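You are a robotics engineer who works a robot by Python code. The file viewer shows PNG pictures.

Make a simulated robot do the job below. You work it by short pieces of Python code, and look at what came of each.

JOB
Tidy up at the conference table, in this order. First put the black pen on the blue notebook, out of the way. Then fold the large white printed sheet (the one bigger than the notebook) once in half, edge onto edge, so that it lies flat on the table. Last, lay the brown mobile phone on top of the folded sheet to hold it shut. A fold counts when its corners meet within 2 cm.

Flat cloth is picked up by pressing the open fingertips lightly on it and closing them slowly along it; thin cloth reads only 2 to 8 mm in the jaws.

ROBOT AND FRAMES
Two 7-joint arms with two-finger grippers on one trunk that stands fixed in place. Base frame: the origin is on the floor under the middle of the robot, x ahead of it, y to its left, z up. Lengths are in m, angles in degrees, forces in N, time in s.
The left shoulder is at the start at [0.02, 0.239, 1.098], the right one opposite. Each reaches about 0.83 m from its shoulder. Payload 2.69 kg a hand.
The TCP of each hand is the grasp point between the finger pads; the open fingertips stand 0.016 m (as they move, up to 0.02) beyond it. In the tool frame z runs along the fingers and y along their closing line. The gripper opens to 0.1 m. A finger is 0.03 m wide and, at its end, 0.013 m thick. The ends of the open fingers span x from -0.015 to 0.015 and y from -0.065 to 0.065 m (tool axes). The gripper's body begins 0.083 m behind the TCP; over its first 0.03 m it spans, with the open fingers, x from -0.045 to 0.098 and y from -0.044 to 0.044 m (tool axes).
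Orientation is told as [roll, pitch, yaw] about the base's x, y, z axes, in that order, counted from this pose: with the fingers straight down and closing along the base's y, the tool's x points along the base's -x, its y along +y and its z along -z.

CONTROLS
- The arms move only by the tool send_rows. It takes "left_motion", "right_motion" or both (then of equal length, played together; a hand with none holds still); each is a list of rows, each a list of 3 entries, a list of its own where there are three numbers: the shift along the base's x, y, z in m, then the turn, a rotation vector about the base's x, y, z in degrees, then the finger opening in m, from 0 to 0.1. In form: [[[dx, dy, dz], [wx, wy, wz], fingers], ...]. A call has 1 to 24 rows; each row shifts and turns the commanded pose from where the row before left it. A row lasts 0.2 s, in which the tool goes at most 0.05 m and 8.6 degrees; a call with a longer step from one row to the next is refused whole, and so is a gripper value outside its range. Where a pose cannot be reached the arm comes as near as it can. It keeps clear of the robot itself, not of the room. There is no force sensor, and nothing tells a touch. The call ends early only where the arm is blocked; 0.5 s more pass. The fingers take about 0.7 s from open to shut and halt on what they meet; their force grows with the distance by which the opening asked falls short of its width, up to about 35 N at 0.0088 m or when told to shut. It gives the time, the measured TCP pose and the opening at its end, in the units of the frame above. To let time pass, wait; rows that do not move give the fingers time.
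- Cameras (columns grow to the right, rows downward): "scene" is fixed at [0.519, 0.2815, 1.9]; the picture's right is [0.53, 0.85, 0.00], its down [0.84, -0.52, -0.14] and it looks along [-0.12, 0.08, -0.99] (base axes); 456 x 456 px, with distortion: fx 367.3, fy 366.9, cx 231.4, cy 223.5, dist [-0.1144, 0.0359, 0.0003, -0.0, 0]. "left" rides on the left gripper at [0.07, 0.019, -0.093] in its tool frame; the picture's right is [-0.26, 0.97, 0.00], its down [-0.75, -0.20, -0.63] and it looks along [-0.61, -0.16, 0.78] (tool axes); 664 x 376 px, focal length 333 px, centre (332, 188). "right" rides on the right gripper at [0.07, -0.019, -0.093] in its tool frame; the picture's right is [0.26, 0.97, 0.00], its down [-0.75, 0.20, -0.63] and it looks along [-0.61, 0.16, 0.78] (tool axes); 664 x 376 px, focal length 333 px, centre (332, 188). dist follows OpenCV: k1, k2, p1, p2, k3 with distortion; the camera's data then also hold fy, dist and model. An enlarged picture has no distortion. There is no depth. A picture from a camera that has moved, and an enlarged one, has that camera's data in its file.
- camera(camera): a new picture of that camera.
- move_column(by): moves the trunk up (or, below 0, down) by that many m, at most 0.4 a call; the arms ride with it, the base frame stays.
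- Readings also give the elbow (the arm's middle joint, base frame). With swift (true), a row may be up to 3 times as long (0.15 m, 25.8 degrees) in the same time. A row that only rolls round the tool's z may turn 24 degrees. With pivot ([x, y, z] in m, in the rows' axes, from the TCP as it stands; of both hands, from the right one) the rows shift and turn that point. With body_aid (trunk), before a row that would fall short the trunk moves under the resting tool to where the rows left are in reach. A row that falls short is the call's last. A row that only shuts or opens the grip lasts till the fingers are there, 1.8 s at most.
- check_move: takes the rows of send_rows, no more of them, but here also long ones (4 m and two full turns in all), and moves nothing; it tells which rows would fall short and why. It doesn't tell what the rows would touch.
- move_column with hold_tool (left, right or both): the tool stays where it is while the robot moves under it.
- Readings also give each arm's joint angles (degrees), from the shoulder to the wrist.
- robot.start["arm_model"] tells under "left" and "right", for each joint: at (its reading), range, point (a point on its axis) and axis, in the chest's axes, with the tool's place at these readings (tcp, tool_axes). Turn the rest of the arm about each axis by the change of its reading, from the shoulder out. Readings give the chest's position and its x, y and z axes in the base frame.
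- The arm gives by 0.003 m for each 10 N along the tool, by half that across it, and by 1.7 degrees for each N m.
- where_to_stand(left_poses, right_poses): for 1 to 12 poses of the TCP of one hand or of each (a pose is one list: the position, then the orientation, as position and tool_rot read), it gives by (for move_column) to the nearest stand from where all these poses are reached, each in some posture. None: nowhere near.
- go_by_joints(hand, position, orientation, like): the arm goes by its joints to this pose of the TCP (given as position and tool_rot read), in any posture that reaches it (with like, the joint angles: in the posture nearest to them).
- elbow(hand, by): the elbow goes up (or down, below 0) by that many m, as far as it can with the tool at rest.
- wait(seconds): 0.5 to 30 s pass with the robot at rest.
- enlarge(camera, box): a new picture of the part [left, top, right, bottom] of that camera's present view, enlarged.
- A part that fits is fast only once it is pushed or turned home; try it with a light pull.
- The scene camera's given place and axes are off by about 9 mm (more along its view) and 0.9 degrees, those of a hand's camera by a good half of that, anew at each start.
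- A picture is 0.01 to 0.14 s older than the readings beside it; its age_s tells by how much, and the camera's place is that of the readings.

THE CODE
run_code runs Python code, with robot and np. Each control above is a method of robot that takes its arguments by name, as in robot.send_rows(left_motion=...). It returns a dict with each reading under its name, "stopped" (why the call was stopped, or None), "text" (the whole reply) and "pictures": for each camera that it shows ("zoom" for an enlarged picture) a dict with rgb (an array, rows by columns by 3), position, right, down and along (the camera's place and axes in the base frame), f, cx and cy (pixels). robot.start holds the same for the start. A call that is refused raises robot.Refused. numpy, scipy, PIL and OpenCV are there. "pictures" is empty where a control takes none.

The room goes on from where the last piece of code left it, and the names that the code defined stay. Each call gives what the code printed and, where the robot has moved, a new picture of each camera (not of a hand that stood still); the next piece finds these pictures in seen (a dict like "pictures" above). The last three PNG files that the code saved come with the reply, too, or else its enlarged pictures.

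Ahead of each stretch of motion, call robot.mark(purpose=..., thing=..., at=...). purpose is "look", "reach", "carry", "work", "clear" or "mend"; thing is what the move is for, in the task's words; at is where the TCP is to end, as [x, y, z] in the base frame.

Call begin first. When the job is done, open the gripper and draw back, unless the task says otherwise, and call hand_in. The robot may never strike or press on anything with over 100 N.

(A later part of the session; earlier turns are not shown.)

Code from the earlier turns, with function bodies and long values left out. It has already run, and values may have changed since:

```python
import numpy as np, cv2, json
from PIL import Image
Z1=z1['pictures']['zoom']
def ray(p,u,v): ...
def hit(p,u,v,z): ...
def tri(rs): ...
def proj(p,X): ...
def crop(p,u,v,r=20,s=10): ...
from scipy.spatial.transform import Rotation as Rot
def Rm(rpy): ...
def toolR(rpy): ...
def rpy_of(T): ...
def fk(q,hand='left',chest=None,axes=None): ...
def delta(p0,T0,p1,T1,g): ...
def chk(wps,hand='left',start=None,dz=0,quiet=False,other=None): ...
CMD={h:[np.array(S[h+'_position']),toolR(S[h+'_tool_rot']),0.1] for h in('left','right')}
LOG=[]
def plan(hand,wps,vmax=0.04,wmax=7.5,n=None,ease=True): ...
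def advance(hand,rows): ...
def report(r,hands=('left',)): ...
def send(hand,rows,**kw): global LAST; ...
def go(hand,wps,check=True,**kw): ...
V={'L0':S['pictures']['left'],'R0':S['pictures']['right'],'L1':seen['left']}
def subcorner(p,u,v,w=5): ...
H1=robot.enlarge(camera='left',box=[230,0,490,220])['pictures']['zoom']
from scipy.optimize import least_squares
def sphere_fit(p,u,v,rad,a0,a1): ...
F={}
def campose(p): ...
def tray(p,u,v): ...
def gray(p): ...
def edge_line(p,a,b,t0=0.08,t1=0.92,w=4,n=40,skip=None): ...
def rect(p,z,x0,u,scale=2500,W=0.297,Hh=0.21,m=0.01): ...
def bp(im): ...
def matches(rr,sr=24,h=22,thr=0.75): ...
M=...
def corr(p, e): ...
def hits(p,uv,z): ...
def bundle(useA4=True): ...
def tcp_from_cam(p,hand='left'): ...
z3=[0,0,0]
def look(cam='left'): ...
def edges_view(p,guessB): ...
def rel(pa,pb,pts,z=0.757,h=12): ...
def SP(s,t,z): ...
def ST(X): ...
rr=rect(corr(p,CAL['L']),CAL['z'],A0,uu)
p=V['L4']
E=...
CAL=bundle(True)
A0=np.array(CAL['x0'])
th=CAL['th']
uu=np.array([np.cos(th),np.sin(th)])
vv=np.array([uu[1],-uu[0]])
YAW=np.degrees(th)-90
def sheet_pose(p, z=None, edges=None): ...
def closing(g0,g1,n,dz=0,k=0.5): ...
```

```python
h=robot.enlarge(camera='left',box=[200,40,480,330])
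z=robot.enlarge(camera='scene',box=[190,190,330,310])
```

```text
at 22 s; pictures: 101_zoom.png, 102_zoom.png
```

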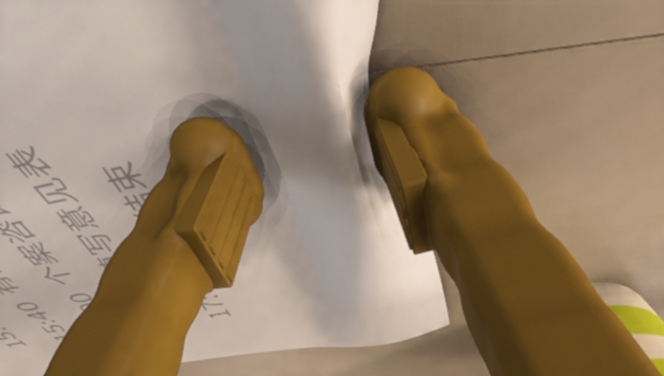

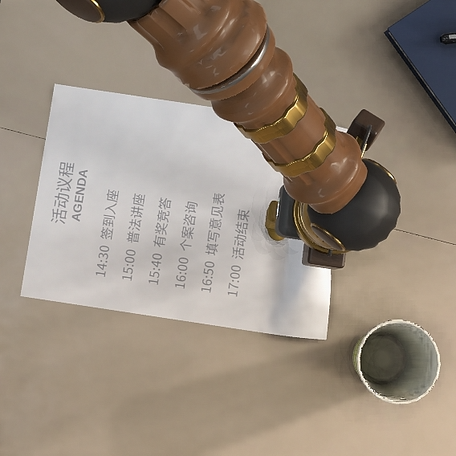

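```python
r=send('left',closing(0.034,0.0,8,dz=-0.001)+[[z3,z3,0.0]])
V['L11']=look();print(tcp_from_cam(V['L11']))
h=robot.enlarge(camera='left',box=[200,40,480,330])
z=robot.enlarge(camera='scene',box=[190,190,330,310])
```

```text
left t 23.8 stop None pos [0.5289, 0.4601, 0.7676] rot [-1.2, -0.1, -38.8] gap 0.0008 | cmd [0.5287 0.4592 0.768 ] [ -0.8   0.  -38.9] err mm [ 0.2  0.9 -0.4]
   q [110.8, 27.5, -1.0, 64.6, -10.6, -44.7, -57.5] elbow [0.2958, 0.387, 1.1756] chest [0.019, -0.0012, 1.1008]
(array([0.5303, 0.4591, 0.7676]), array([ -1.1435,  -0.0835, -38.9105]))
at 24 s; pictures: scene, left, 105_zoom.png, 106_zoom.png
```

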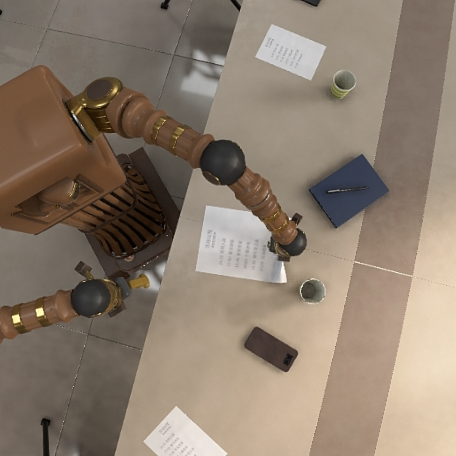

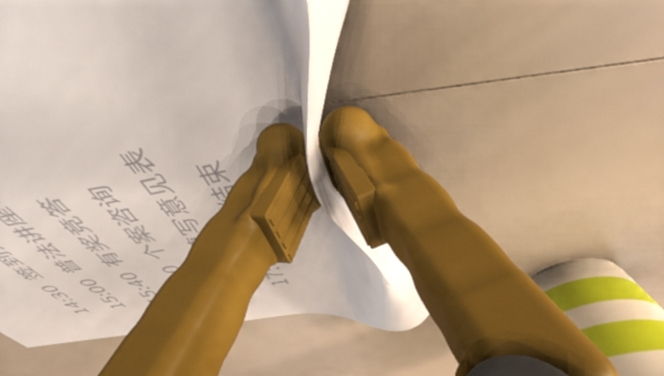

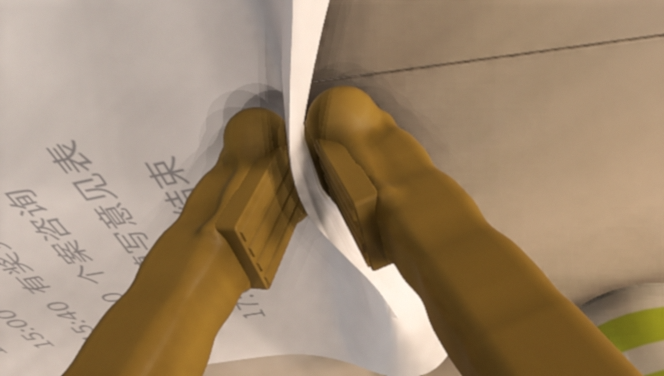

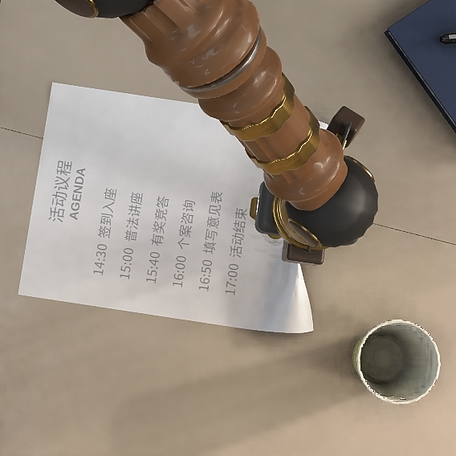

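```python
ZP=0.7505
def tipwp(s,h,tilt,t=0.105,g=0.0,dyaw=0):
    rpy=[tilt,0,YAW+dyaw];T=toolR(rpy);return [SP(s,t,ZP+h)-0.017*T[:,2],rpy,g]
robot.mark(purpose='work',thing='large white printed sheet',at=list(tipwp(0.05,0.004,45)[0]))
r=go('left',[tipwp(0.238,0.03,-2),tipwp(0.215,0.068,-2),tipwp(0.18,0.098,2)],vmax=0.016)
V['L12']=look()
z=robot.enlarge(camera='scene',box=[180,180,330,310])
rc=robot.camera(camera='right')['pictures']['right'];Image.fromarray(rc['rgb']).save('r.png')
```

```text
left t 26.1 stop None pos [0.488, 0.409, 0.865] rot [1.6, 0.1, -38.8] gap 0.0008 | cmd [0.4872 0.4078 0.8655] [  2.    0.  -38.9] err mm [ 0.8  1.2 -0.5]
   q [133.8, 20.4, -8.5, 91.3, -13.2, -38.0, -49.4] elbow [0.2561, 0.3536, 1.2856] chest [0.019, -0.0011, 1.1008]
at 26 s; pictures: scene, left, r.png
```

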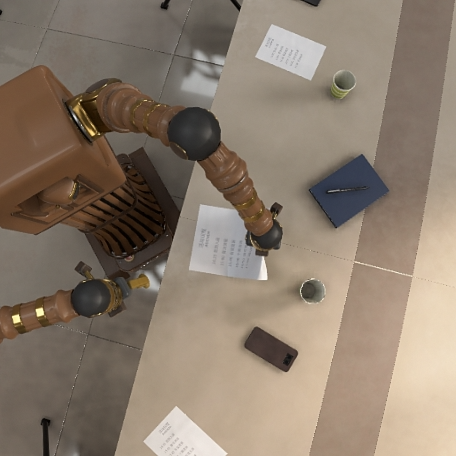

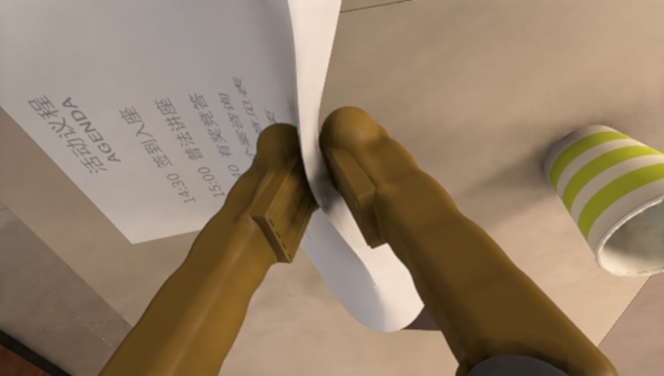

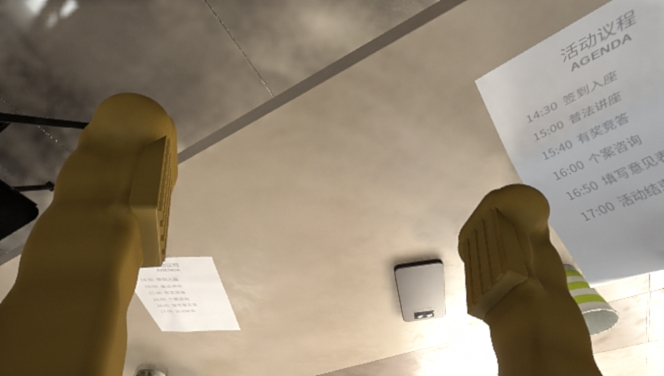

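```python
Zs=z['pictures']['zoom'];Image.fromarray(Zs['rgb']).resize((912,912),Image.BICUBIC).save('c.png')
q=corr(V['L12'],CAL['L']);print('D',ST(hits(q,[subcorner(V['L12'],132,243)],CAL['z'])))
hh=robot.enlarge(camera='left',box=[100,0,480,340])['pictures']['zoom'];Image.fromarray(hh['rgb']).resize((1328,752),Image.BICUBIC).save('d.png')
```

```text
D [[-0.0213  0.211 ]]
at 26 s; pictures: c.png, d.png
```

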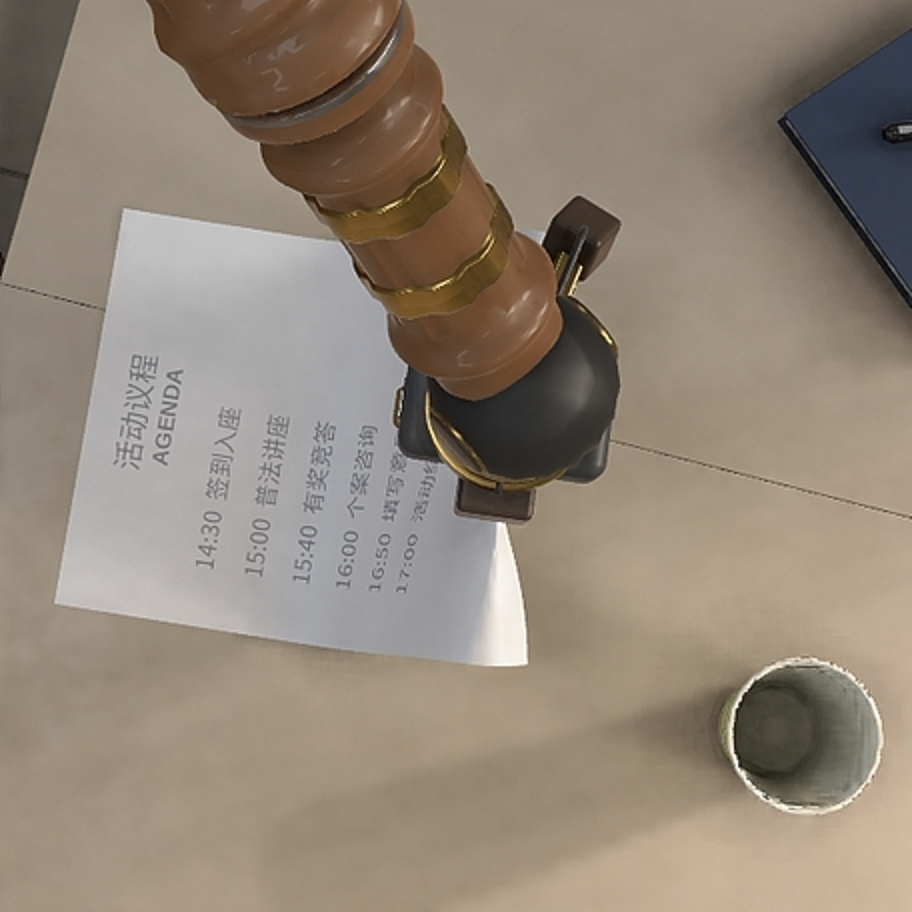

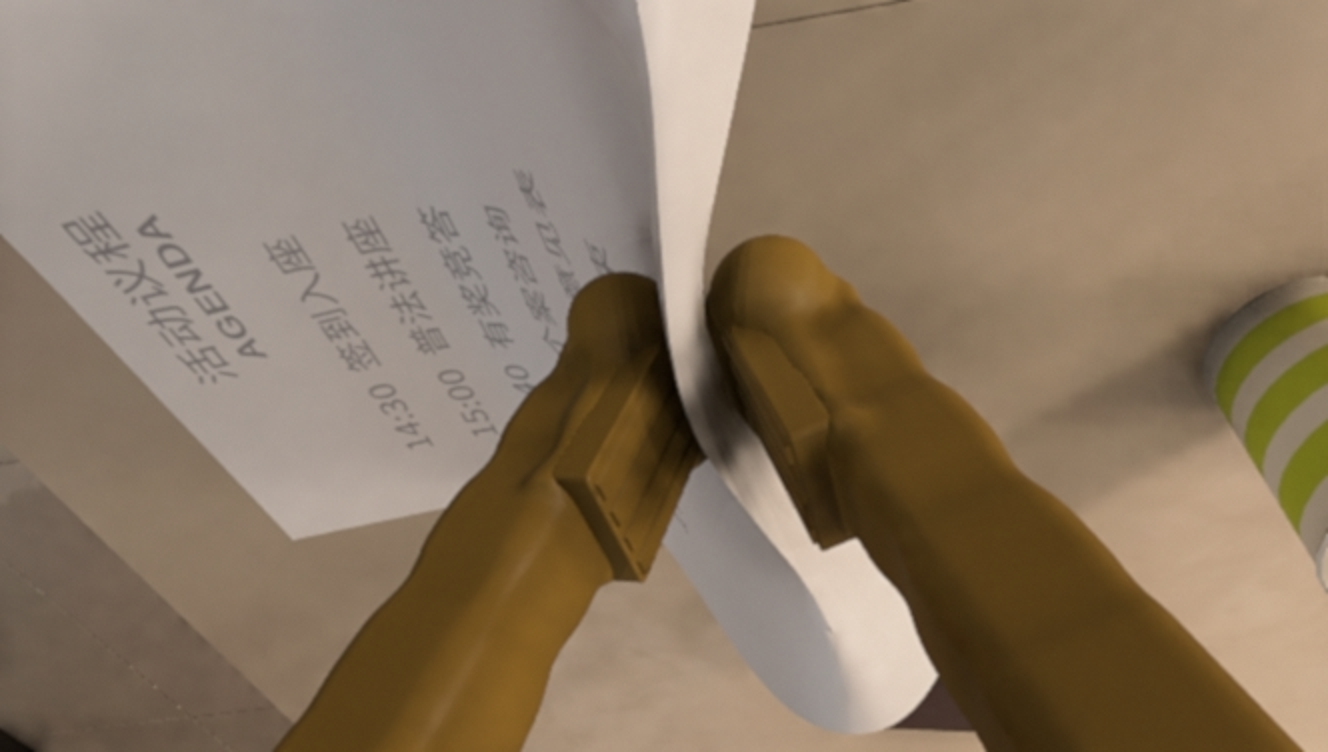

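```python
def on_t(p,uv,t):
    o,d=ray(p,*uv);n=np.r_[vv,0];k=(t-(o[:2]-A0)@vv)/(d@n);X=o+d*k;return np.r_[ST(X)[0],X[2]-CAL['z']]
qh=corr(hh,CAL['L'])
ends=[(0.073,0.096,(280,238)),(0.098,0.096,(360,218)),(0.124,0.096,(435,207)),(0.150,0.098,(495,205)),(0.175,0.084,(523,170)),(0.201,0.096,(590,240))]
prof=np.array([np.r_[s,on_t(qh,(x/2,y/2),t+0.001)] for s,t,(x,y) in ends]);print(prof)
from scipy.optimize import minimize
def elastica(Leg,Lp,tip,ang,N=50,th0=None,kang=None,free_x=False):
    # near end fixed at s=0 on the table; returns shape and the horizontal force on the grip in sheet-weights per metre
    ds=Lp/N;D=Leg**3
    def xy(th): return np.r_[0,np.cumsum(np.cos(th))*ds],np.r_[0,np.cumsum(np.sin(th))*ds]
    def f(th):
        x,y=xy(th);e=0.5*D*np.sum(np.diff(th)**2)/ds+np.sum(y[1:])*ds
        g=np.zeros(N);dd=np.diff(th)*D/ds;g[1:]+=dd;g[:-1]-=dd
        g+=np.cos(th)*ds*ds*np.arange(N,0,-1)
        if ang is not None:
            k=(kang or 2*D/ds);e+=0.5*k*(th[-1]-ang)**2;g[-1]+=k*(th[-1]-ang)
        return e*1e3,g*1e3
    tri_=np.tril(np.ones((N,N)))
    cons=[{'type':'ineq','fun':lambda th:xy(th)[1][1:-1]*100,'jac':lambda th:(tri_*np.cos(th)*ds)[:-1]*100}]
    if tip is not None:
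        cons.append({'type':'eq','fun':lambda th:(xy(th)[1][-1]-tip[1])*100,'jac':lambda th:np.cos(th)*ds*100})
        if not free_x: cons.append({'type':'eq','fun':lambda th:(xy(th)[0][-1]-tip[0])*100,'jac':lambda th:-np.sin(th)*ds*100})
    if th0 is None: th0=np.clip(np.linspace(-1,1,N),0,1)*(ang or 1.5)
    o=minimize(f,th0,jac=True,constraints=cons,method='SLSQP',options=dict(maxiter=400,ftol=1e-10))
    return xy(o.x),o.x,o.fun/1e3
for Leg in (0.04,0.05,0.065,0.08):
    for ang in (None,np.radians(92)):
        (x,y),tt,e=elastica(Leg,0.248,(0.201,0.098),ang);e2=elastica(Leg,0.248,(0.200,0.098),ang,th0=tt)[2]
        S_=np.linspace(0,0.248,51);print(Leg,ang and 92,'x',np.interp(prof[:,0],S_,x)-0.0213,'y',np.interp(prof[:,0],S_,y),'end',np.degrees(tt[-1]).round(),'F',round((e2-e)/0.001,4))
```

```text
[[0.073  0.0547 0.0005]
 [0.098  0.0814 0.0025]
 [0.124  0.1073 0.0109]
 [0.15   0.1252 0.0161]
 [0.175  0.1446 0.0409]
 [0.201  0.1581 0.0593]]
0.04 None x [0.0517 0.0767 0.102  0.125  0.1434 0.1587] y [-0.      0.0007  0.0061  0.0182  0.035   0.056 ] end 66.0 F -0.0474
0.04 92 x [0.0517 0.0766 0.1016 0.1247 0.1444 0.1618] y [0.0001 0.0022 0.0089 0.0208 0.0361 0.0554] end 87.0 F -0.0884
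0.05 None x [0.0517 0.0767 0.102  0.1251 0.1437 0.159 ] y [-0.      0.0009  0.0064  0.0183  0.0349  0.0558] end 67.0 F -0.0325
0.05 92 x [0.0517 0.0765 0.1016 0.1249 0.145  0.1627] y [0.0003 0.0031 0.01   0.0213 0.0361 0.0551] end 88.0 F -0.0997
0.065 None x [0.0517 0.0767 0.102  0.1252 0.144  0.1594] y [0.     0.0012 0.0068 0.0184 0.0348 0.0557] end 67.0 F 0.0034
0.065 92 x [0.0517 0.0764 0.1015 0.1251 0.1456 0.1636] y [0.0009 0.0042 0.011  0.0219 0.0361 0.0548] end 89.0 F -0.1217
0.08 None x [0.0517 0.0766 0.102  0.1252 0.1442 0.1597] y [0.     0.0014 0.007  0.0185 0.0347 0.0555] end 68.0 F 0.0597
0.08 92 x [0.0517 0.0764 0.1015 0.1252 0.146  0.1641] y [0.0014 0.0049 0.0117 0.0222 0.036  0.0546] end 89.0 F -0.1515
at 26 s; pictures: none, as the robot has not moved
```

```python
path=[(0.201,0.098,2),(0.17,0.108,15),(0.14,0.105,30),(0.11,0.09,40),(0.08,0.06,45),(0.06,0.03,45),(0.049,0.006,45)]
for Leg in (0.05,0.065,0.08):
  for mode in ('pin','soft'):
    tt=None;out=[]
    for s,h,tl in path:
        ang=None if mode=='pin' else np.radians(90+tl);kw=dict(kang=Leg**3/0.03)
        _,tt,e=elastica(Leg,0.248,(s,h),ang,th0=tt,N=36,**kw);ex=elastica(Leg,0.248,(s-0.001,h),ang,th0=tt,N=36,**kw)[2];ey=elastica(Leg,0.248,(s,h+0.001),ang,th0=tt,N=36,**kw)[2]
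        out.append((round((ex-e)/0.001/(0.248-(ey-e)/0.001),2),int(np.degrees(tt[-1]))))
    print(Leg,mode,[(float(a_),b_) for a_,b_ in out])
def leanR(yaw,L,phi):
    ax=np.array([np.sin(np.radians(phi)),-np.cos(np.radians(phi)),0]);return Rot.from_rotvec(ax*L,degrees=True).as_matrix()@toolR([0,0,yaw])
print(leanR(51,30,105)[:,2])
CMD['right'][0]=np.array(LAST['right_position'])
def chk2(seq):
    cur={h:(CMD[h][0].copy(),CMD[h][1].copy(),CMD[h][2]) for h in CMD};rows={h:[] for h in CMD}
    for st in seq:
        for h in CMD:
            p0,T0,g0=cur[h]
            if h in st:
                w=st[h];T=toolR(w[1]) if np.shape(w[1])==(3,) else w[1];rows[h].append(delta(p0,T0,w[0],T,w[2]));cur[h]=(np.array(w[0]),T,w[2])
            else: rows[h].append([[0,0,0],[0,0,0],g0])
    return robot.check_move(left_motion=rows['left'],right_motion=rows['right'])['text']
S0=-0.0213
for L,phi,yaw in ((30,105,51),(35,115,51),(25,100,51),(35,110,30)):
  for tl in (30,45):
    TR=leanR(yaw,L,phi)
    print(L,phi,yaw,tl,chk2([{'right':[SP(S0+0.02,0.2,0.82),TR,0]},{'right':[SP(S0+0.02,0.19,0.772),TR,0]},{'left':tipwp(S0+0.12,0.095,tl*0.7)},{'left':tipwp(S0+0.049,0.005,tl)},{'right':[SP(S0+0.02,0.24,0.81),TR,0]},{'right':[SP(S0+0.08,0.19,0.775),TR,0]}])[:230])
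```

```text
0.05 pin [(-0.29, 66), (0.13, 91), (0.22, 115), (0.2, 144), (0.11, 179), (0.03, 207), (-0.03, 228)]
0.05 soft [(-0.57, 74), (0.08, 96), (0.22, 117), (0.21, 138), (0.11, 162), (-0.0, 178), (-0.09, 188)]
0.065 pin [(0.02, 67), (0.29, 93), (0.3, 119), (0.21, 149), (0.07, 186), (-0.06, 216), (-0.14, 239)]
0.065 soft [(-0.43, 76), (0.22, 97), (0.3, 119), (0.24, 141), (0.09, 165), (-0.06, 181), (-0.18, 192)]
0.08 pin [(0.34, 67), (0.44, 94), (0.36, 121), (0.22, 151), (0.02, 189), (-0.15, 221), (-0.27, 244)]
0.08 soft [(-0.25, 77), (0.36, 98), (0.37, 120), (0.26, 143), (0.07, 167), (-0.11, 183), (-0.25, 194)]
[-0.1294  0.483  -0.866 ]
30 105 51 30 right hand would fall short: row 2, 3, 5, 6 (row 2: joint 7 at its end (1 is at the shoulder); short by 0.011 m and 0.0 degrees; no clear posture reaches the last pose from here; it does with the tool turned by [22.0, -16.0, -12.0
30 105 51 45 right hand would fall short: row 2, 3, 5, 6 (row 2: joint 7 at its end (1 is at the shoulder); short by 0.011 m and 0.0 degrees; no clear posture reaches the last pose from here; it does with the tool turned by [22.0, -16.0, -12.0
35 115 51 30 right hand would fall short: row 1, 2, 3, 4, 5, 6 (row 1: joint 7 at its end (1 is at the shoulder); short by 0.013 m and 3.0 degrees; no clear posture reaches the last pose from here; with body_aid the robot looks for a place fro
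35 115 51 45 right hand would fall short: row 1, 2, 3, 4, 5, 6 (row 1: joint 7 at its end (1 is at the shoulder); short by 0.013 m and 3.0 degrees; no clear posture reaches the last pose from here; with body_aid the robot looks for a place fro
25 100 51 30 right hand would fall short: row 5, 6 (row 5: joint 7 at its end (1 is at the shoulder); short by 0.01 m and 0.0 degrees; no clear posture reaches the last pose from here; it does with the tool turned by [23.0, -17.0, -10.0] degre
25 100 51 45 right hand would fall short: row 5, 6 (row 5: joint 7 at its end (1 is at the shoulder); short by 0.009 m and 0.0 degrees; no clear posture reaches the last pose from here; it does with the tool turned by [23.0, -17.0, -10.0] degr
35 110 30 30 right hand would fall short: row 6 (row 6: joint 2, 7 at its end (1 is at the shoulder); short by 0.045 m and 0.0 degrees; no clear posture reaches the last pose from here; it does with the tool turned by [13.0, -21.0, -17.0] degr
35 110 30 45 right hand would fall short: row 6 (row 6: joint 2, 7 at its end (1 is at the shoulder); short by 0.043 m and 0.0 degrees; no clear posture reaches the last pose from here; it does with the tool turned by [13.0, -21.0, -17.0] degr
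at 26 s; pictures: scene
```

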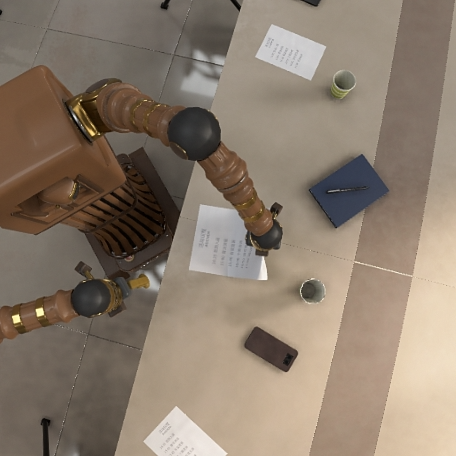

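```python
for h in('left','right'):
    print(h,fk(LAST[h+'_joint angles'],h,LAST['chest position'],LAST['chest axes'])[0]-np.array(LAST[h+'_position']))
res_={}
for yaw in (0,25,-25,-60,-100,-130):
  for L,phi in ((25,90),(35,75),(35,95),(45,80),(45,100)):
    TR=leanR(yaw,L,phi)
    t=chk2([{'right':[SP(S0+0.02,0.2,0.82),TR,0]},{'right':[SP(S0+0.02,0.19,0.772),TR,0]},{'left':tipwp(S0+0.12,0.095,25)},{'left':tipwp(S0+0.049,0.005,35)},{'right':[SP(S0+0.02,0.24,0.81),TR,0]},{'right':[SP(S0+0.075,0.19,0.775),TR,0]}])
    print(yaw,L,phi,t[:125], '|| LEFT '+t[t.find('left hand'):][:110] if 'left hand' in t and not t.startswith('left') else '')
```

```text
left [-0.0152 -0.001   0.0097]
right [-0.019  -0.0011  0.0091]
0 25 90 right hand would fall short: row 6 (row 6: the arm would meet the robot's body; short by 0.026 m and 0.0 degrees; no clear po 
0 35 75 every row is in reach 
0 35 95 right hand would fall short: row 6 (row 6: the arm would meet the robot's body; short by 0.004 m and 0.0 degrees; the last po 
0 45 80 every row is in reach 
0 45 100 every row is in reach 
25 25 90 right hand would fall short: row 6 (row 6: the arm would meet the robot's body; short by 0.026 m and 0.0 degrees; no clear po 
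25 35 75 every row is in reach 
25 35 95 right hand would fall short: row 6 (row 6: the arm would meet the robot's body; short by 0.004 m and 0.0 degrees; the last po 
25 45 80 every row is in reach 
25 45 100 right hand would fall short: row 6 (row 6: the arm would meet the robot's body; short by 0.004 m and 0.0 degrees; another pos 
-25 25 90 left hand would fall short: row 4 (row 4: the arm would meet the other arm; short by 0.004 m and 0.0 degrees; another posture 
-25 35 75 every row is in reach 
-25 35 95 right hand would fall short: row 6 (row 6: the arm would meet the robot's body; short by 0.004 m and 0.0 degrees; the last po 
-25 45 80 every row is in reach 
-25 45 100 every row is in reach 
-60 25 90 right hand would fall short: row 6 (row 6: the arm would meet the robot's body; short by 0.029 m and 0.0 degrees; no clear po 
-60 35 75 left hand would fall short: row 4, 5 (row 4: the arm would meet the other arm; short by 0.013 m and 1.0 degrees; another post 
-60 35 95 right hand would fall short: row 6 (row 6: the arm would meet the robot's body; short by 0.004 m and 0.0 degrees; the last po 
-60 45 80 every row is in reach 
-60 45 100 every row is in reach 
-100 25 90 right hand would fall short: row 6 (row 6: the arm would meet the robot's body; short by 0.035 m and 0.0 degrees; no clear po 
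-100 35 75 every row is in reach 
-100 35 95 right hand would fall short: row 6 (row 6: the arm would meet the robot's body; short by 0.007 m and 0.0 degrees; the last po 
-100 45 80 every row is in reach 
-100 45 100 every row is in reach 
-130 25 90 right hand would fall short: row 6 (row 6: the arm would meet the robot's body; short by 0.041 m and 0.0 degrees; no clear po 
-130 35 75 every row is in reach 
-130 35 95 right hand would fall short: row 6 (row 6: the arm would meet the robot's body; short by 0.011 m and 0.0 degrees; the last po 
-130 45 80 every row is in reach 
-130 45 100 every row is in reach
at 26 s; pictures: scene
```

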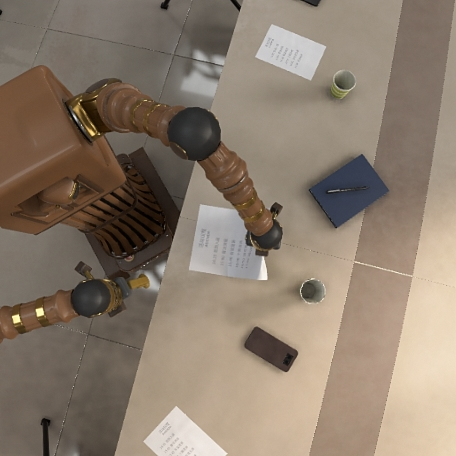

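```python
TR=leanR(5,40,85)
print(chk2([{'right':[SP(S0+0.015,0.195,0.82),TR,0]},{'right':[SP(S0+0.022,0.185,0.77),TR,0]},{'left':tipwp(S0+0.12,0.095,25)},{'left':tipwp(S0+0.049,0.005,38)},{'right':[SP(S0+0.02,0.235,0.81),TR,0]},{'right':[SP(S0+0.075,0.185,0.772),TR,0]}]))
robot.mark(purpose='reach',thing='large white printed sheet',at=list(SP(S0+0.022,0.185,0.77)))
r=go('right',[[SP(S0+0.008,0.2,0.83),leanR(4,36,85),0.01],[SP(S0+0.022,0.185,0.787),TR,0.0]],vmax=0.04)
r=go('right',[[SP(S0+0.022,0.185,0.7705),TR,0.0]],vmax=0.008)
```

```text
every row is in reach
right t 28.9 stop None pos [0.4344, 0.2188, 0.7878] rot [39.8, -6.2, 2.9] gap 0.0 | cmd [0.4371 0.2185 0.787 ] [39.6 -6.4  2.7] err mm [-2.7  0.3  0.8]
   q [82.2, -4.2, 72.3, 75.3, 90.4, 31.5, -106.9] elbow [0.3358, -0.1861, 1.0487] chest [0.019, -0.0012, 1.1008]
right t 30.1 stop None pos [0.4332, 0.2195, 0.7723] rot [39.8, -6.2, 2.9] gap 0.0 | cmd [0.4371 0.2185 0.7705] [39.6 -6.4  2.7] err mm [-3.9  1.   1.8]
   q [80.4, -4.7, 71.7, 73.6, 90.1, 30.6, -108.1] elbow [0.3332, -0.186, 1.0362] chest [0.019, -0.0012, 1.1008]
at 30 s; pictures: scene, right
```

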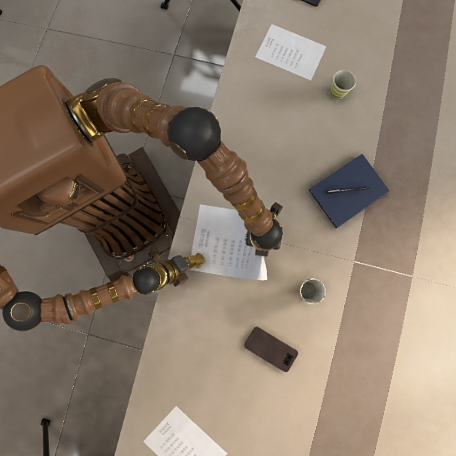

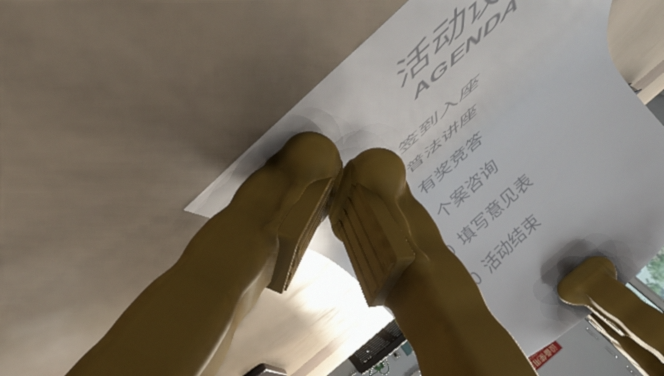

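```python
V['R1']=seen['right']
robot.mark(purpose='work',thing='large white printed sheet',at=list(SP(S0+0.022,0.185,0.768)))
r=send('right',[[[0,0,-0.0025],z3,0.0]])
V['R2']=look('right')
def flow(pa,pb,pts,z=0.752,h=12):
    X=hits(pa,pts,z);a_=cv2.cvtColor(pa['rgb'],cv2.COLOR_RGB2GRAY);b_=cv2.cvtColor(pb['rgb'],cv2.COLOR_RGB2GRAY)
    n,st,_=cv2.calcOpticalFlowPyrLK(a_,b_,np.array(pts,np.float32),None,winSize=(2*h+1,2*h+1),maxLevel=2)
    def res(x):
        q=dict(pa);q['position']=pa['position']+x;return np.concatenate([proj(q,Xi)-ni for Xi,ni in zip(X,n)])
    o=least_squares(res,np.zeros(3),x_scale=0.001);return (o.x*1000).round(2),o.fun.round(1)
print(flow(V['R1'],V['R2'],[(186,209),(415,70),(440,75),(480,35),(450,25),(445,105),(455,135)]))
```

```text
right t 30.7 stop None pos [0.433, 0.2192, 0.7701] rot [39.9, -6.2, 2.9] gap 0.0 | cmd [0.4371 0.2185 0.768 ] [39.6 -6.4  2.7] err mm [-4.1  0.7  2.1]
   q [80.1, -4.8, 71.6, 73.3, 90.1, 30.4, -108.4] elbow [0.3329, -0.1825, 1.0374] chest [0.019, -0.0012, 1.1008]
(array([ 0.28,  0.17, -2.73]), array([-0. , -0.1, -0. , -0.1, -0.1,  0.1,  0.1,  0. , -0. , -0. ,  0.2,  0. , -0.1,  0.1]))
at 31 s; pictures: scene
```

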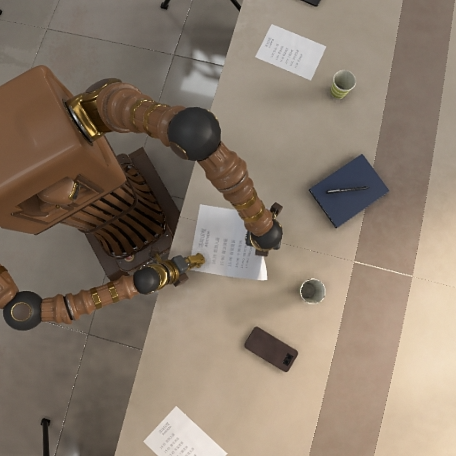

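```python
r=send('right',[[[0,0,-0.004],z3,0.0]])
V['R3']=look('right')
print(flow(V['R2'],V['R3'],[(182,209),(415,66),(440,71),(480,31),(450,22),(445,101),(455,131)]))
Image.fromarray(np.vstack([V['R2']['rgb'],V['R3']['rgb']])).save('c.png')
```

```text
right t 31.1 stop None pos [0.433, 0.2191, 0.7698] rot [39.9, -6.1, 3.0] gap 0.0 | cmd [0.4371 0.2185 0.764 ] [39.6 -6.4  2.7] err mm [-4.1  0.6  5.8]
   q [79.9, -4.8, 71.8, 73.1, 90.4, 30.4, -108.8] elbow [0.3319, -0.1837, 1.0349] chest [0.0183, -0.0015, 1.1009]
(array([-21.61,  -2.05,  -0.96]), array([   0.4,   38.2,   96.8, -226.2,  -22. ,   41.9,  -26.1,   46.8,  -26.3,   53.5,  -19.2,   33.9,  -16.3,   26. ]))
at 31 s; pictures: scene, c.png
```

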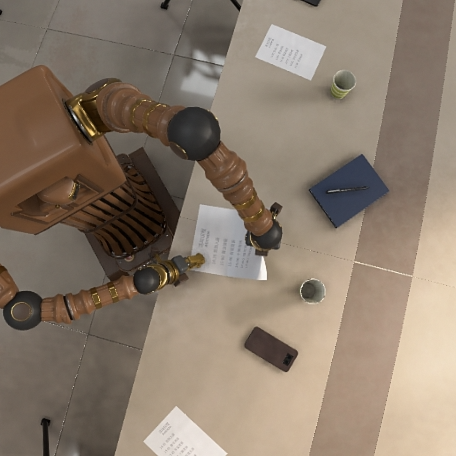

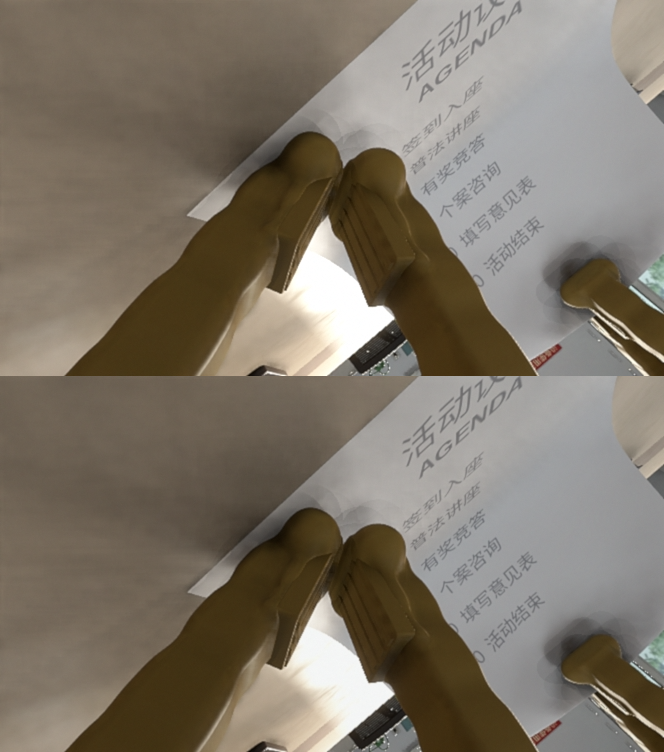

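```python
def both(lrows,rrows):
    global LAST
    n=max(len(lrows),len(rrows))
    pad=lambda rows,h: rows+[[z3,z3,rows[-1][2] if rows else CMD[h][2]]]*(n-len(rows))
    lrows,rrows=pad(lrows,'left'),pad(rrows,'right')
    t=robot.check_move(left_motion=lrows[:24],right_motion=rrows[:24])['text']
    if 'every row' not in t: print('NOT MOVED',t);return None
    for i in range(0,n,24):
        r=robot.send_rows(left_motion=lrows[i:i+24],right_motion=rrows[i:i+24]);advance('left',lrows[i:i+24]);advance('right',rrows[i:i+24]);LAST=r;LOG.append(r)
        if r['stopped']: print('STOPPED',r['text']);break
    report(r,('left','right'));return r
robot.mark(purpose='work',thing='large white printed sheet',at=list(tipwp(S0+0.049,0.004,38)[0]))
lr=plan('left',[tipwp(S0+0.17,0.108,12),tipwp(S0+0.135,0.104,24),tipwp(S0+0.10,0.083,33),tipwp(S0+0.072,0.048,38)],vmax=0.018,wmax=5)
r=both(lr,[[[0,0,0.0012],z3,0.0]])
z=robot.enlarge(camera='scene',box=[165,185,305,305])
```

```text
left t 35.4 stop None pos [0.3991, 0.302, 0.8106] rot [37.7, -0.1, -39.1] gap 0.0008 | cmd [0.3997 0.2995 0.8119] [ 38.    0.  -38.9] err mm [-0.6  2.5 -1.3]
   q [127.5, 5.8, 10.6, 131.3, -123.1, -49.8, 84.8] elbow [0.2949, 0.2681, 1.2721] chest [0.0191, 0.0, 1.0972]
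right t 35.4 stop None pos [0.433, 0.219, 0.7698] rot [39.9, -6.2, 2.9] gap 0.0 | cmd [0.4371 0.2185 0.7652] [39.6 -6.4  2.7] err mm [-4.1  0.5  4.6]
   q [80.1, -4.7, 71.8, 73.3, 90.3, 30.5, -108.6] elbow [0.3343, -0.1858, 1.0349] chest [0.0191, 0.0, 1.0972]
at 35 s; pictures: scene, left, 169_zoom.png
```

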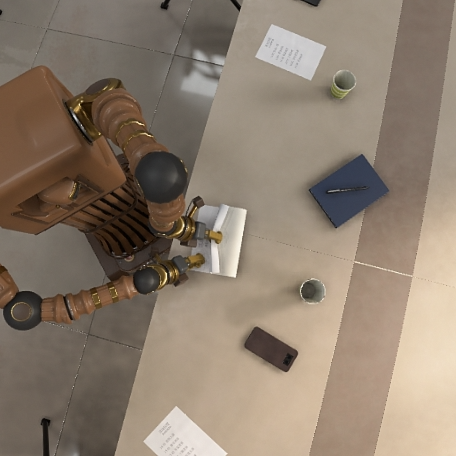

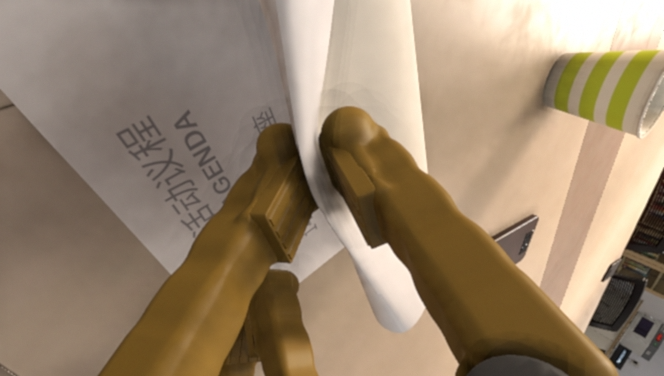

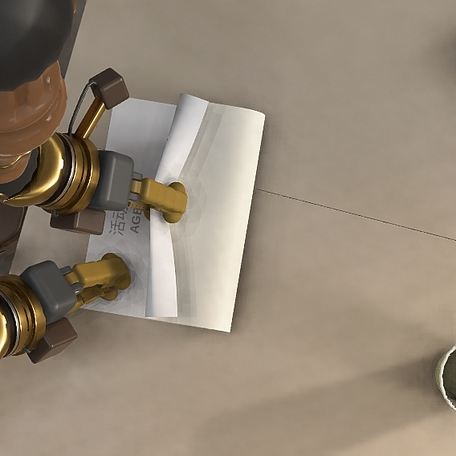

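```python
Zs=z['pictures']['zoom'];zc=corr(Zs,CAL['Z'])
print('fold ends',ST(hits(zc,[(265,113),(231,332)],CAL['z']+0.025))-[S0,0],'lip',ST(hits(zc,[(209,101),(177,317),(146,317),(181,93)],CAL['z']+0.06))-[S0,0],'A',ST(hits(zc,[(110,99)],CAL['z']))-[S0,0])
for sr,tt_ in ((0.08,0.19),(0.095,0.19)):
  for L,phi,yaw in ((40,85,5),(45,95,5),(45,105,5),(50,105,5),(50,115,10),(55,115,10),(50,125,20),(55,125,20),(55,125,0)):
    T2=leanR(yaw,L,phi)
    t=chk2([{'left':tipwp(S0+0.053,0.005,38)},{'right':[SP(S0+0.03,0.225,0.81),TR,0]},{'right':[SP(S0+sr,tt_+0.01,0.815),T2,0]},{'right':[SP(S0+sr,tt_,0.768),T2,0]}])
    print(sr,L,phi,yaw,t[:135])
```

```text
fold ends [[0.1501 0.0015]
 [0.1483 0.2123]] lip [[0.0961 0.0045]
 [0.0971 0.2061]
 [0.0693 0.2103]
 [0.0692 0.001 ]] A [[-0.002   0.0058]]
0.08 40 85 5 every row is in reach
0.08 45 95 5 every row is in reach
0.08 45 105 5 right hand would fall short: row 3, 4 (row 3: joint 2 at its end (1 is at the shoulder); short by 0.003 m and 1.0 degrees; the last pos
0.08 50 105 5 right hand would fall short: row 4 (row 4: joint 2 at its end (1 is at the shoulder); short by 0.049 m and 0.0 degrees; the last pose i
0.08 50 115 10 right hand would fall short: row 3, 4 (row 3: joint 2 at its end (1 is at the shoulder); short by 0.015 m and 6.0 degrees; no clear pos
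0.08 55 115 10 right hand would fall short: row 3, 4 (row 3: joint 2 at its end (1 is at the shoulder); short by 0.016 m and 7.0 degrees; no clear pos
0.08 50 125 20 right hand would fall short: row 3, 4 (row 3: joint 2 at its end (1 is at the shoulder); short by 0.023 m and 12.0 degrees; no clear po
0.08 55 125 20 right hand would fall short: row 3, 4 (row 3: joint 2 at its end (1 is at the shoulder); short by 0.024 m and 14.0 degrees; no clear po
0.08 55 125 0 right hand would fall short: row 3, 4 (row 3: joint 2 at its end (1 is at the shoulder); short by 0.026 m and 15.0 degrees; no clear po
0.095 40 85 5 right hand would fall short: row 4 (row 4: the arm would meet the robot's body; short by 0.004 m and 0.0 degrees; the last pose is in r
0.095 45 95 5 right hand would fall short: row 4 (row 4: joint 2 at its end (1 is at the shoulder); short by 0.024 m and 0.0 degrees; the last pose i
0.095 45 105 5 right hand would fall short: row 3, 4 (row 3: joint 2 at its end (1 is at the shoulder); short by 0.014 m and 3.0 degrees; no clear pos
0.095 50 105 5 right hand would fall short: row 3, 4 (row 3: joint 2 at its end (1 is at the shoulder); short by 0.013 m and 3.0 degrees; the last pos
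0.095 50 115 10 right hand would fall short: row 3, 4 (row 3: joint 2 at its end (1 is at the shoulder); short by 0.025 m and 8.0 degrees; no clear pos
0.095 55 115 10 right hand would fall short: row 3, 4 (row 3: joint 2 at its end (1 is at the shoulder); short by 0.025 m and 10.0 degrees; no clear po
0.095 50 125 20 right hand would fall short: row 3, 4 (row 3: joint 2 at its end (1 is at the shoulder); short by 0.033 m and 14.0 degrees; no clear po
0.095 55 125 20 right hand would fall short: row 3, 4 (row 3: joint 2 at its end (1 is at the shoulder); short by 0.033 m and 15.0 degrees; no clear po
0.095 55 125 0 right hand would fall short: row 3, 4 (row 3: joint 2 at its end (1 is at the shoulder); short by 0.035 m and 18.0 degrees; no clear po
at 36 s; pictures: scene
```

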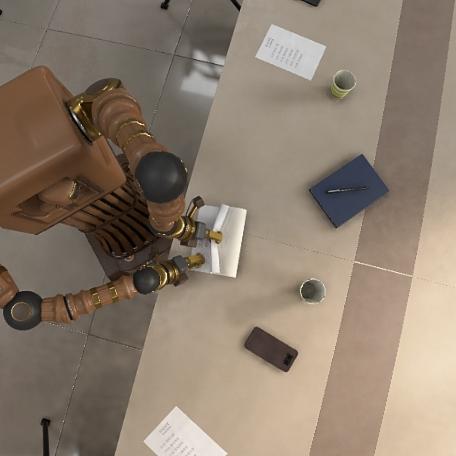

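```python
V['L13']=seen['left'] if 'left' in seen else look()
p=look();V['L13']=p;q=corr(p,CAL['L'])
e1=ST(hits(q,edge_line(p,(0,90),(168,271)),CAL['z']));e2=ST(hits(q,edge_line(p,(302,280),(343,250),n=10),CAL['z']))
print(e1[[0,10,20,-1]],np.polyfit(e1[:,1],e1[:,0],1),e2[[0,-1]])
print('tip now',ST(tcp_from_cam(p)[0]+0.017*toolR(LAST['left_tool_rot'])[:,2]))
pr=look('right');Image.fromarray(pr['rgb']).resize((1328,752),Image.BICUBIC).save('r.png')
hh=robot.enlarge(camera='left',box=[230,60,450,260])['pictures']['zoom'];Image.fromarray(hh['rgb']).resize((1328,752),Image.BICUBIC).save('d.png')
zz=robot.enlarge(camera='scene',box=[180,200,256,280])['pictures']['zoom'];Image.fromarray(zz['rgb']).resize((912,912),Image.BICUBIC).save('c.png')
for tl in (0,-6,-12):
    print(tl,chk2([{'left':tipwp(S0+0.055,0.02,15)},{'left':tipwp(S0+0.05,0.0,tl)},{'left':[SP(S0+0.012,0.105,0.775),[tl,0,YAW],0.08],'right':[SP(S0+0.015,0.245,0.80),TR,0]},{'right':[SP(S0+0.04,0.185,0.80),TR,0]},{'right':[SP(S0+0.04,0.18,0.768),TR,0]}]))
```

```text
[[-0.0226  0.0556]
 [-0.0228  0.0702]
 [-0.0229  0.0876]
 [-0.0233  0.1316]] [-0.0086 -0.0222] [[0.0327 0.21  ]
 [0.0615 0.2104]]
tip now [0.0521 0.1048]
0 every row is in reach
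-6 every row is in reach
-12 every row is in reach
at 36 s; pictures: scene, r.png, d.png, c.png
```

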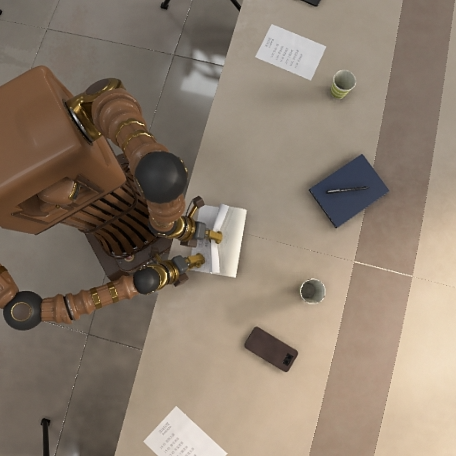

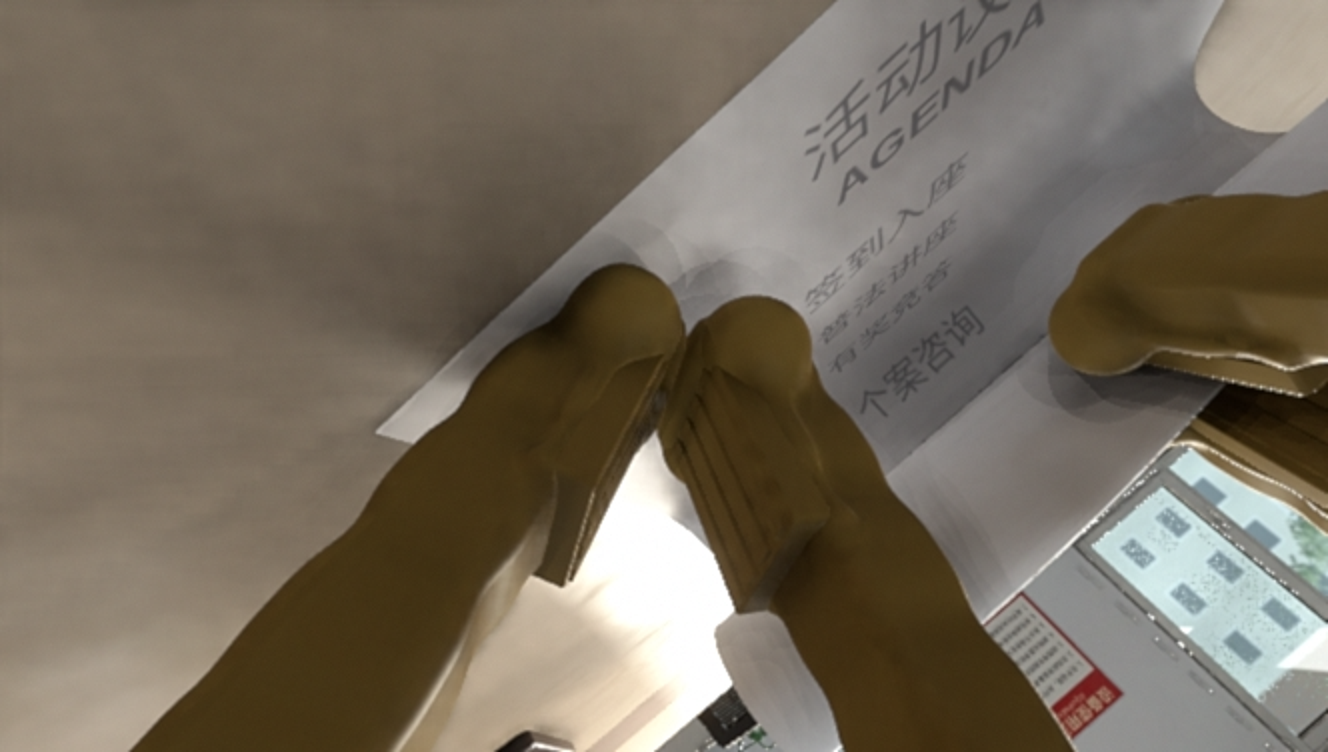

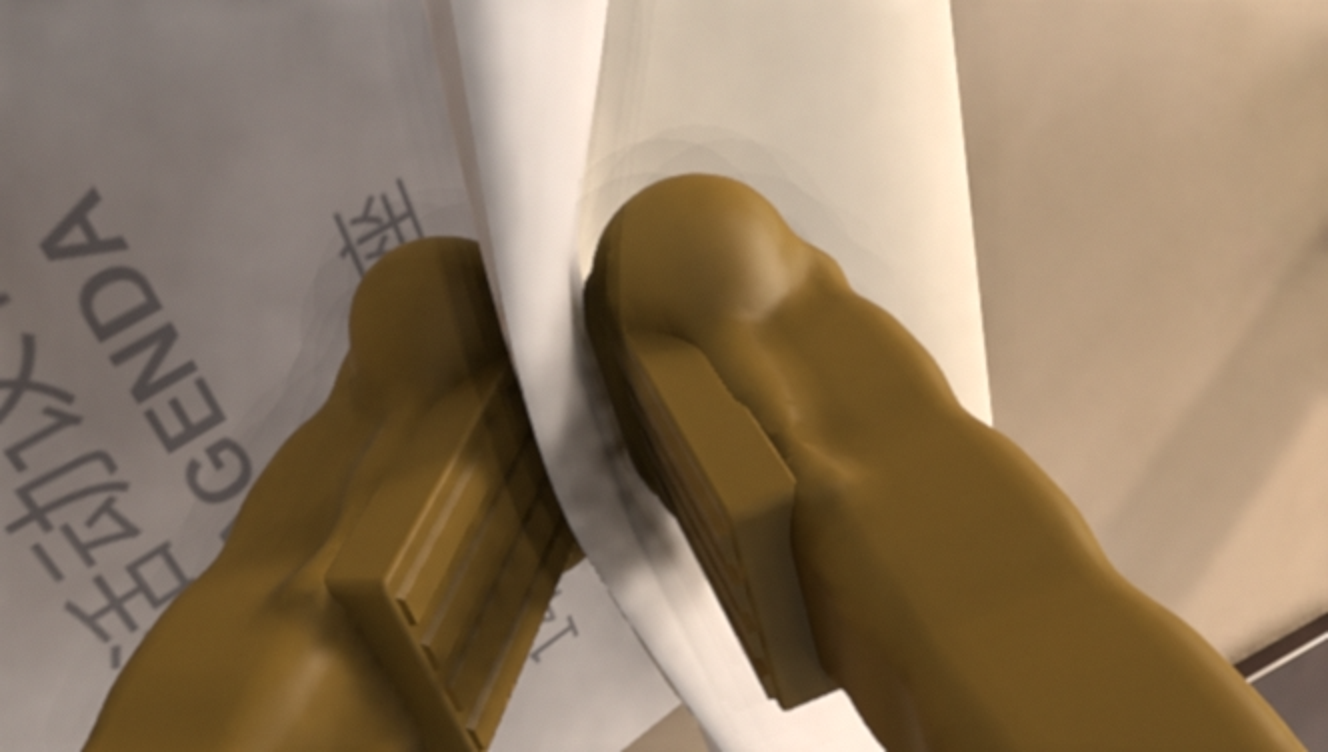

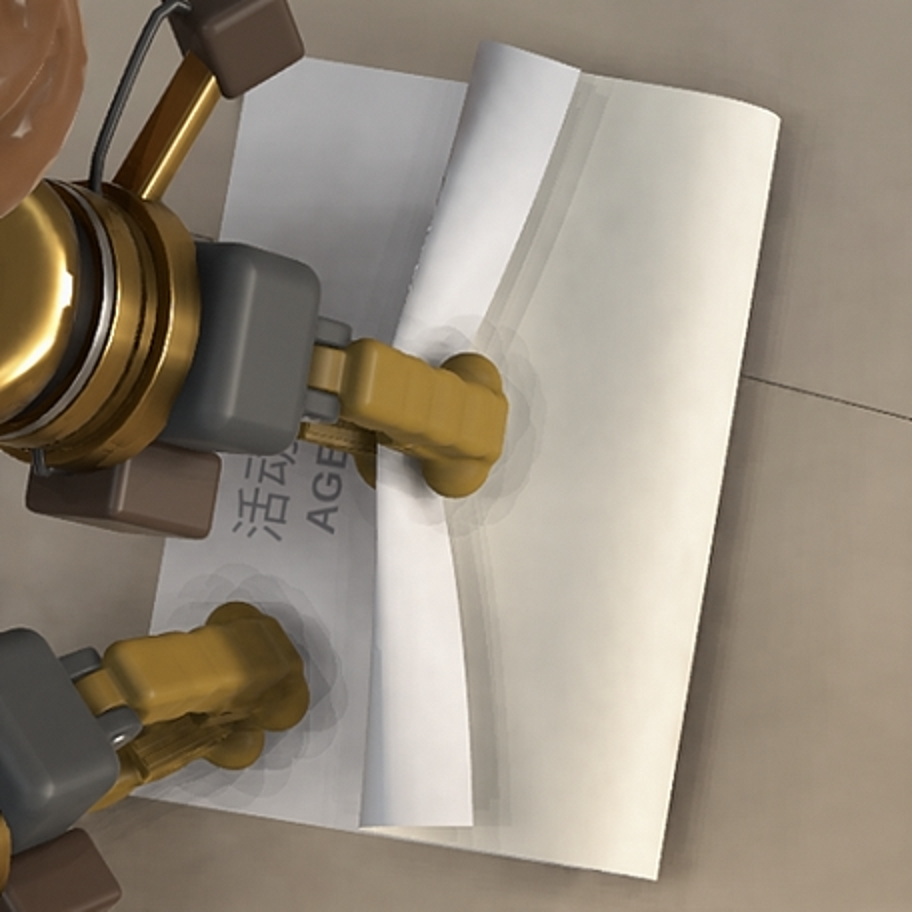

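```python
S0=-0.023
robot.mark(purpose='work',thing='large white printed sheet',at=list(tipwp(S0+0.05,0.0,-5)[0]))
r=go('left',[tipwp(S0+0.056,0.025,18),tipwp(S0+0.05,0.007,-3),tipwp(S0+0.0495,-0.001,-5)],vmax=0.008,wmax=4.5)
V['L14']=look();print(tcp_from_cam(V['L14']),ST(r['left_position'])-[S0,0])
z=robot.enlarge(camera='scene',box=[165,185,305,305])
```

```text
left t 38.5 stop None pos [0.3913, 0.2928, 0.7678] rot [-5.2, -0.2, -38.7] gap 0.0008 | cmd [0.392  0.29   0.7664] [ -5.    0.  -38.9] err mm [-0.7  2.8  1.4]
   q [124.4, 34.0, 13.8, 113.0, -65.0, -30.2, 3.6] elbow [0.2601, 0.4137, 1.2262] chest [0.0187, -0.0002, 1.0976]
(array([0.3938, 0.2918, 0.7696]), array([ -5.1364,  -0.1599, -38.6871])) [0.0527 0.1027]
at 39 s; pictures: scene, left, 201_zoom.png
```

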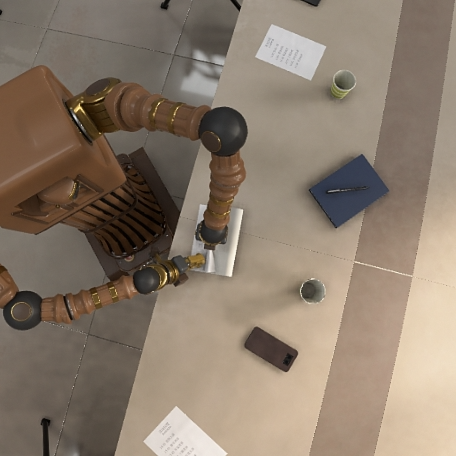

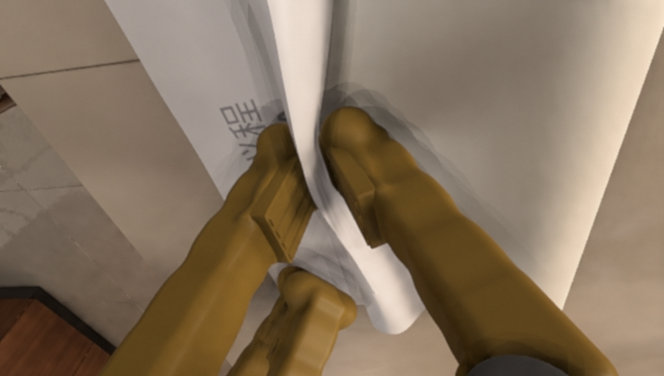

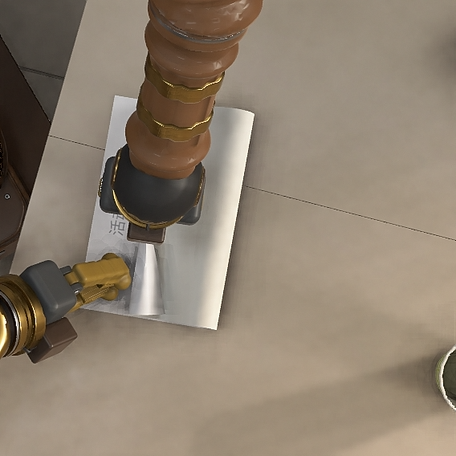

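```python
def zc_(g): return np.interp(g,[0,0.01,0.02,0.03,0.04,0.06,0.07,0.08],[0.7664,0.7673,0.7686,0.7697,0.7704,0.7709,0.7707,0.7702])
def opening(g0,g1,n):
    gs=np.linspace(g0,g1,n+1);rows=[]
    for i in range(n+1):
        d=(gs[i+1]-gs[i]) if i<n else 0;dz=(zc_(gs[i+1])-zc_(gs[i])) if i<n else 0
        rows.append([[float(-uu[0]*d*0.5),float(-uu[1]*d*0.5),float(dz)],z3,float(gs[i])])
    return rows
robot.mark(purpose='work',thing='large white printed sheet',at=list(SP(S0+0.016,0.105,0.771)))
rr_=plan('right',[[SP(S0+0.021,0.19,0.779),TR,0.0],[SP(S0+0.012,0.235,0.80),TR,0.0]],vmax=0.02)
r=both([[z3,z3,0.0]]*2+opening(0.0,0.04,8),rr_)
V['L15']=look();print(tcp_from_cam(V['L15']))
```

```text
left t 40.9 stop None pos [0.3792, 0.2769, 0.7738] rot [-5.1, -0.3, -38.7] gap 0.0396 | cmd [0.3794 0.2744 0.7704] [ -5.    0.  -38.9] err mm [-0.2  2.5  3.4]
   q [126.1, 30.9, 12.5, 116.8, -66.4, -27.2, 8.3] elbow [0.2612, 0.397, 1.2395] chest [0.0193, -0.0002, 1.0975]
right t 40.9 stop None pos [0.4674, 0.1775, 0.8015] rot [39.7, -6.2, 2.9] gap 0.0 | cmd [0.4686 0.178  0.8   ] [39.6 -6.4  2.7] err mm [-1.2 -0.5  1.5]
   q [82.4, 2.3, 75.9, 76.3, 95.9, 34.8, -116.2] elbow [0.3408, -0.2218, 1.0488] chest [0.0193, -0.0002, 1.0975]
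(array([0.3803, 0.2769, 0.7722]), array([ -4.8479,  -0.2344, -38.8133]))
at 41 s; pictures: scene, right, left
```

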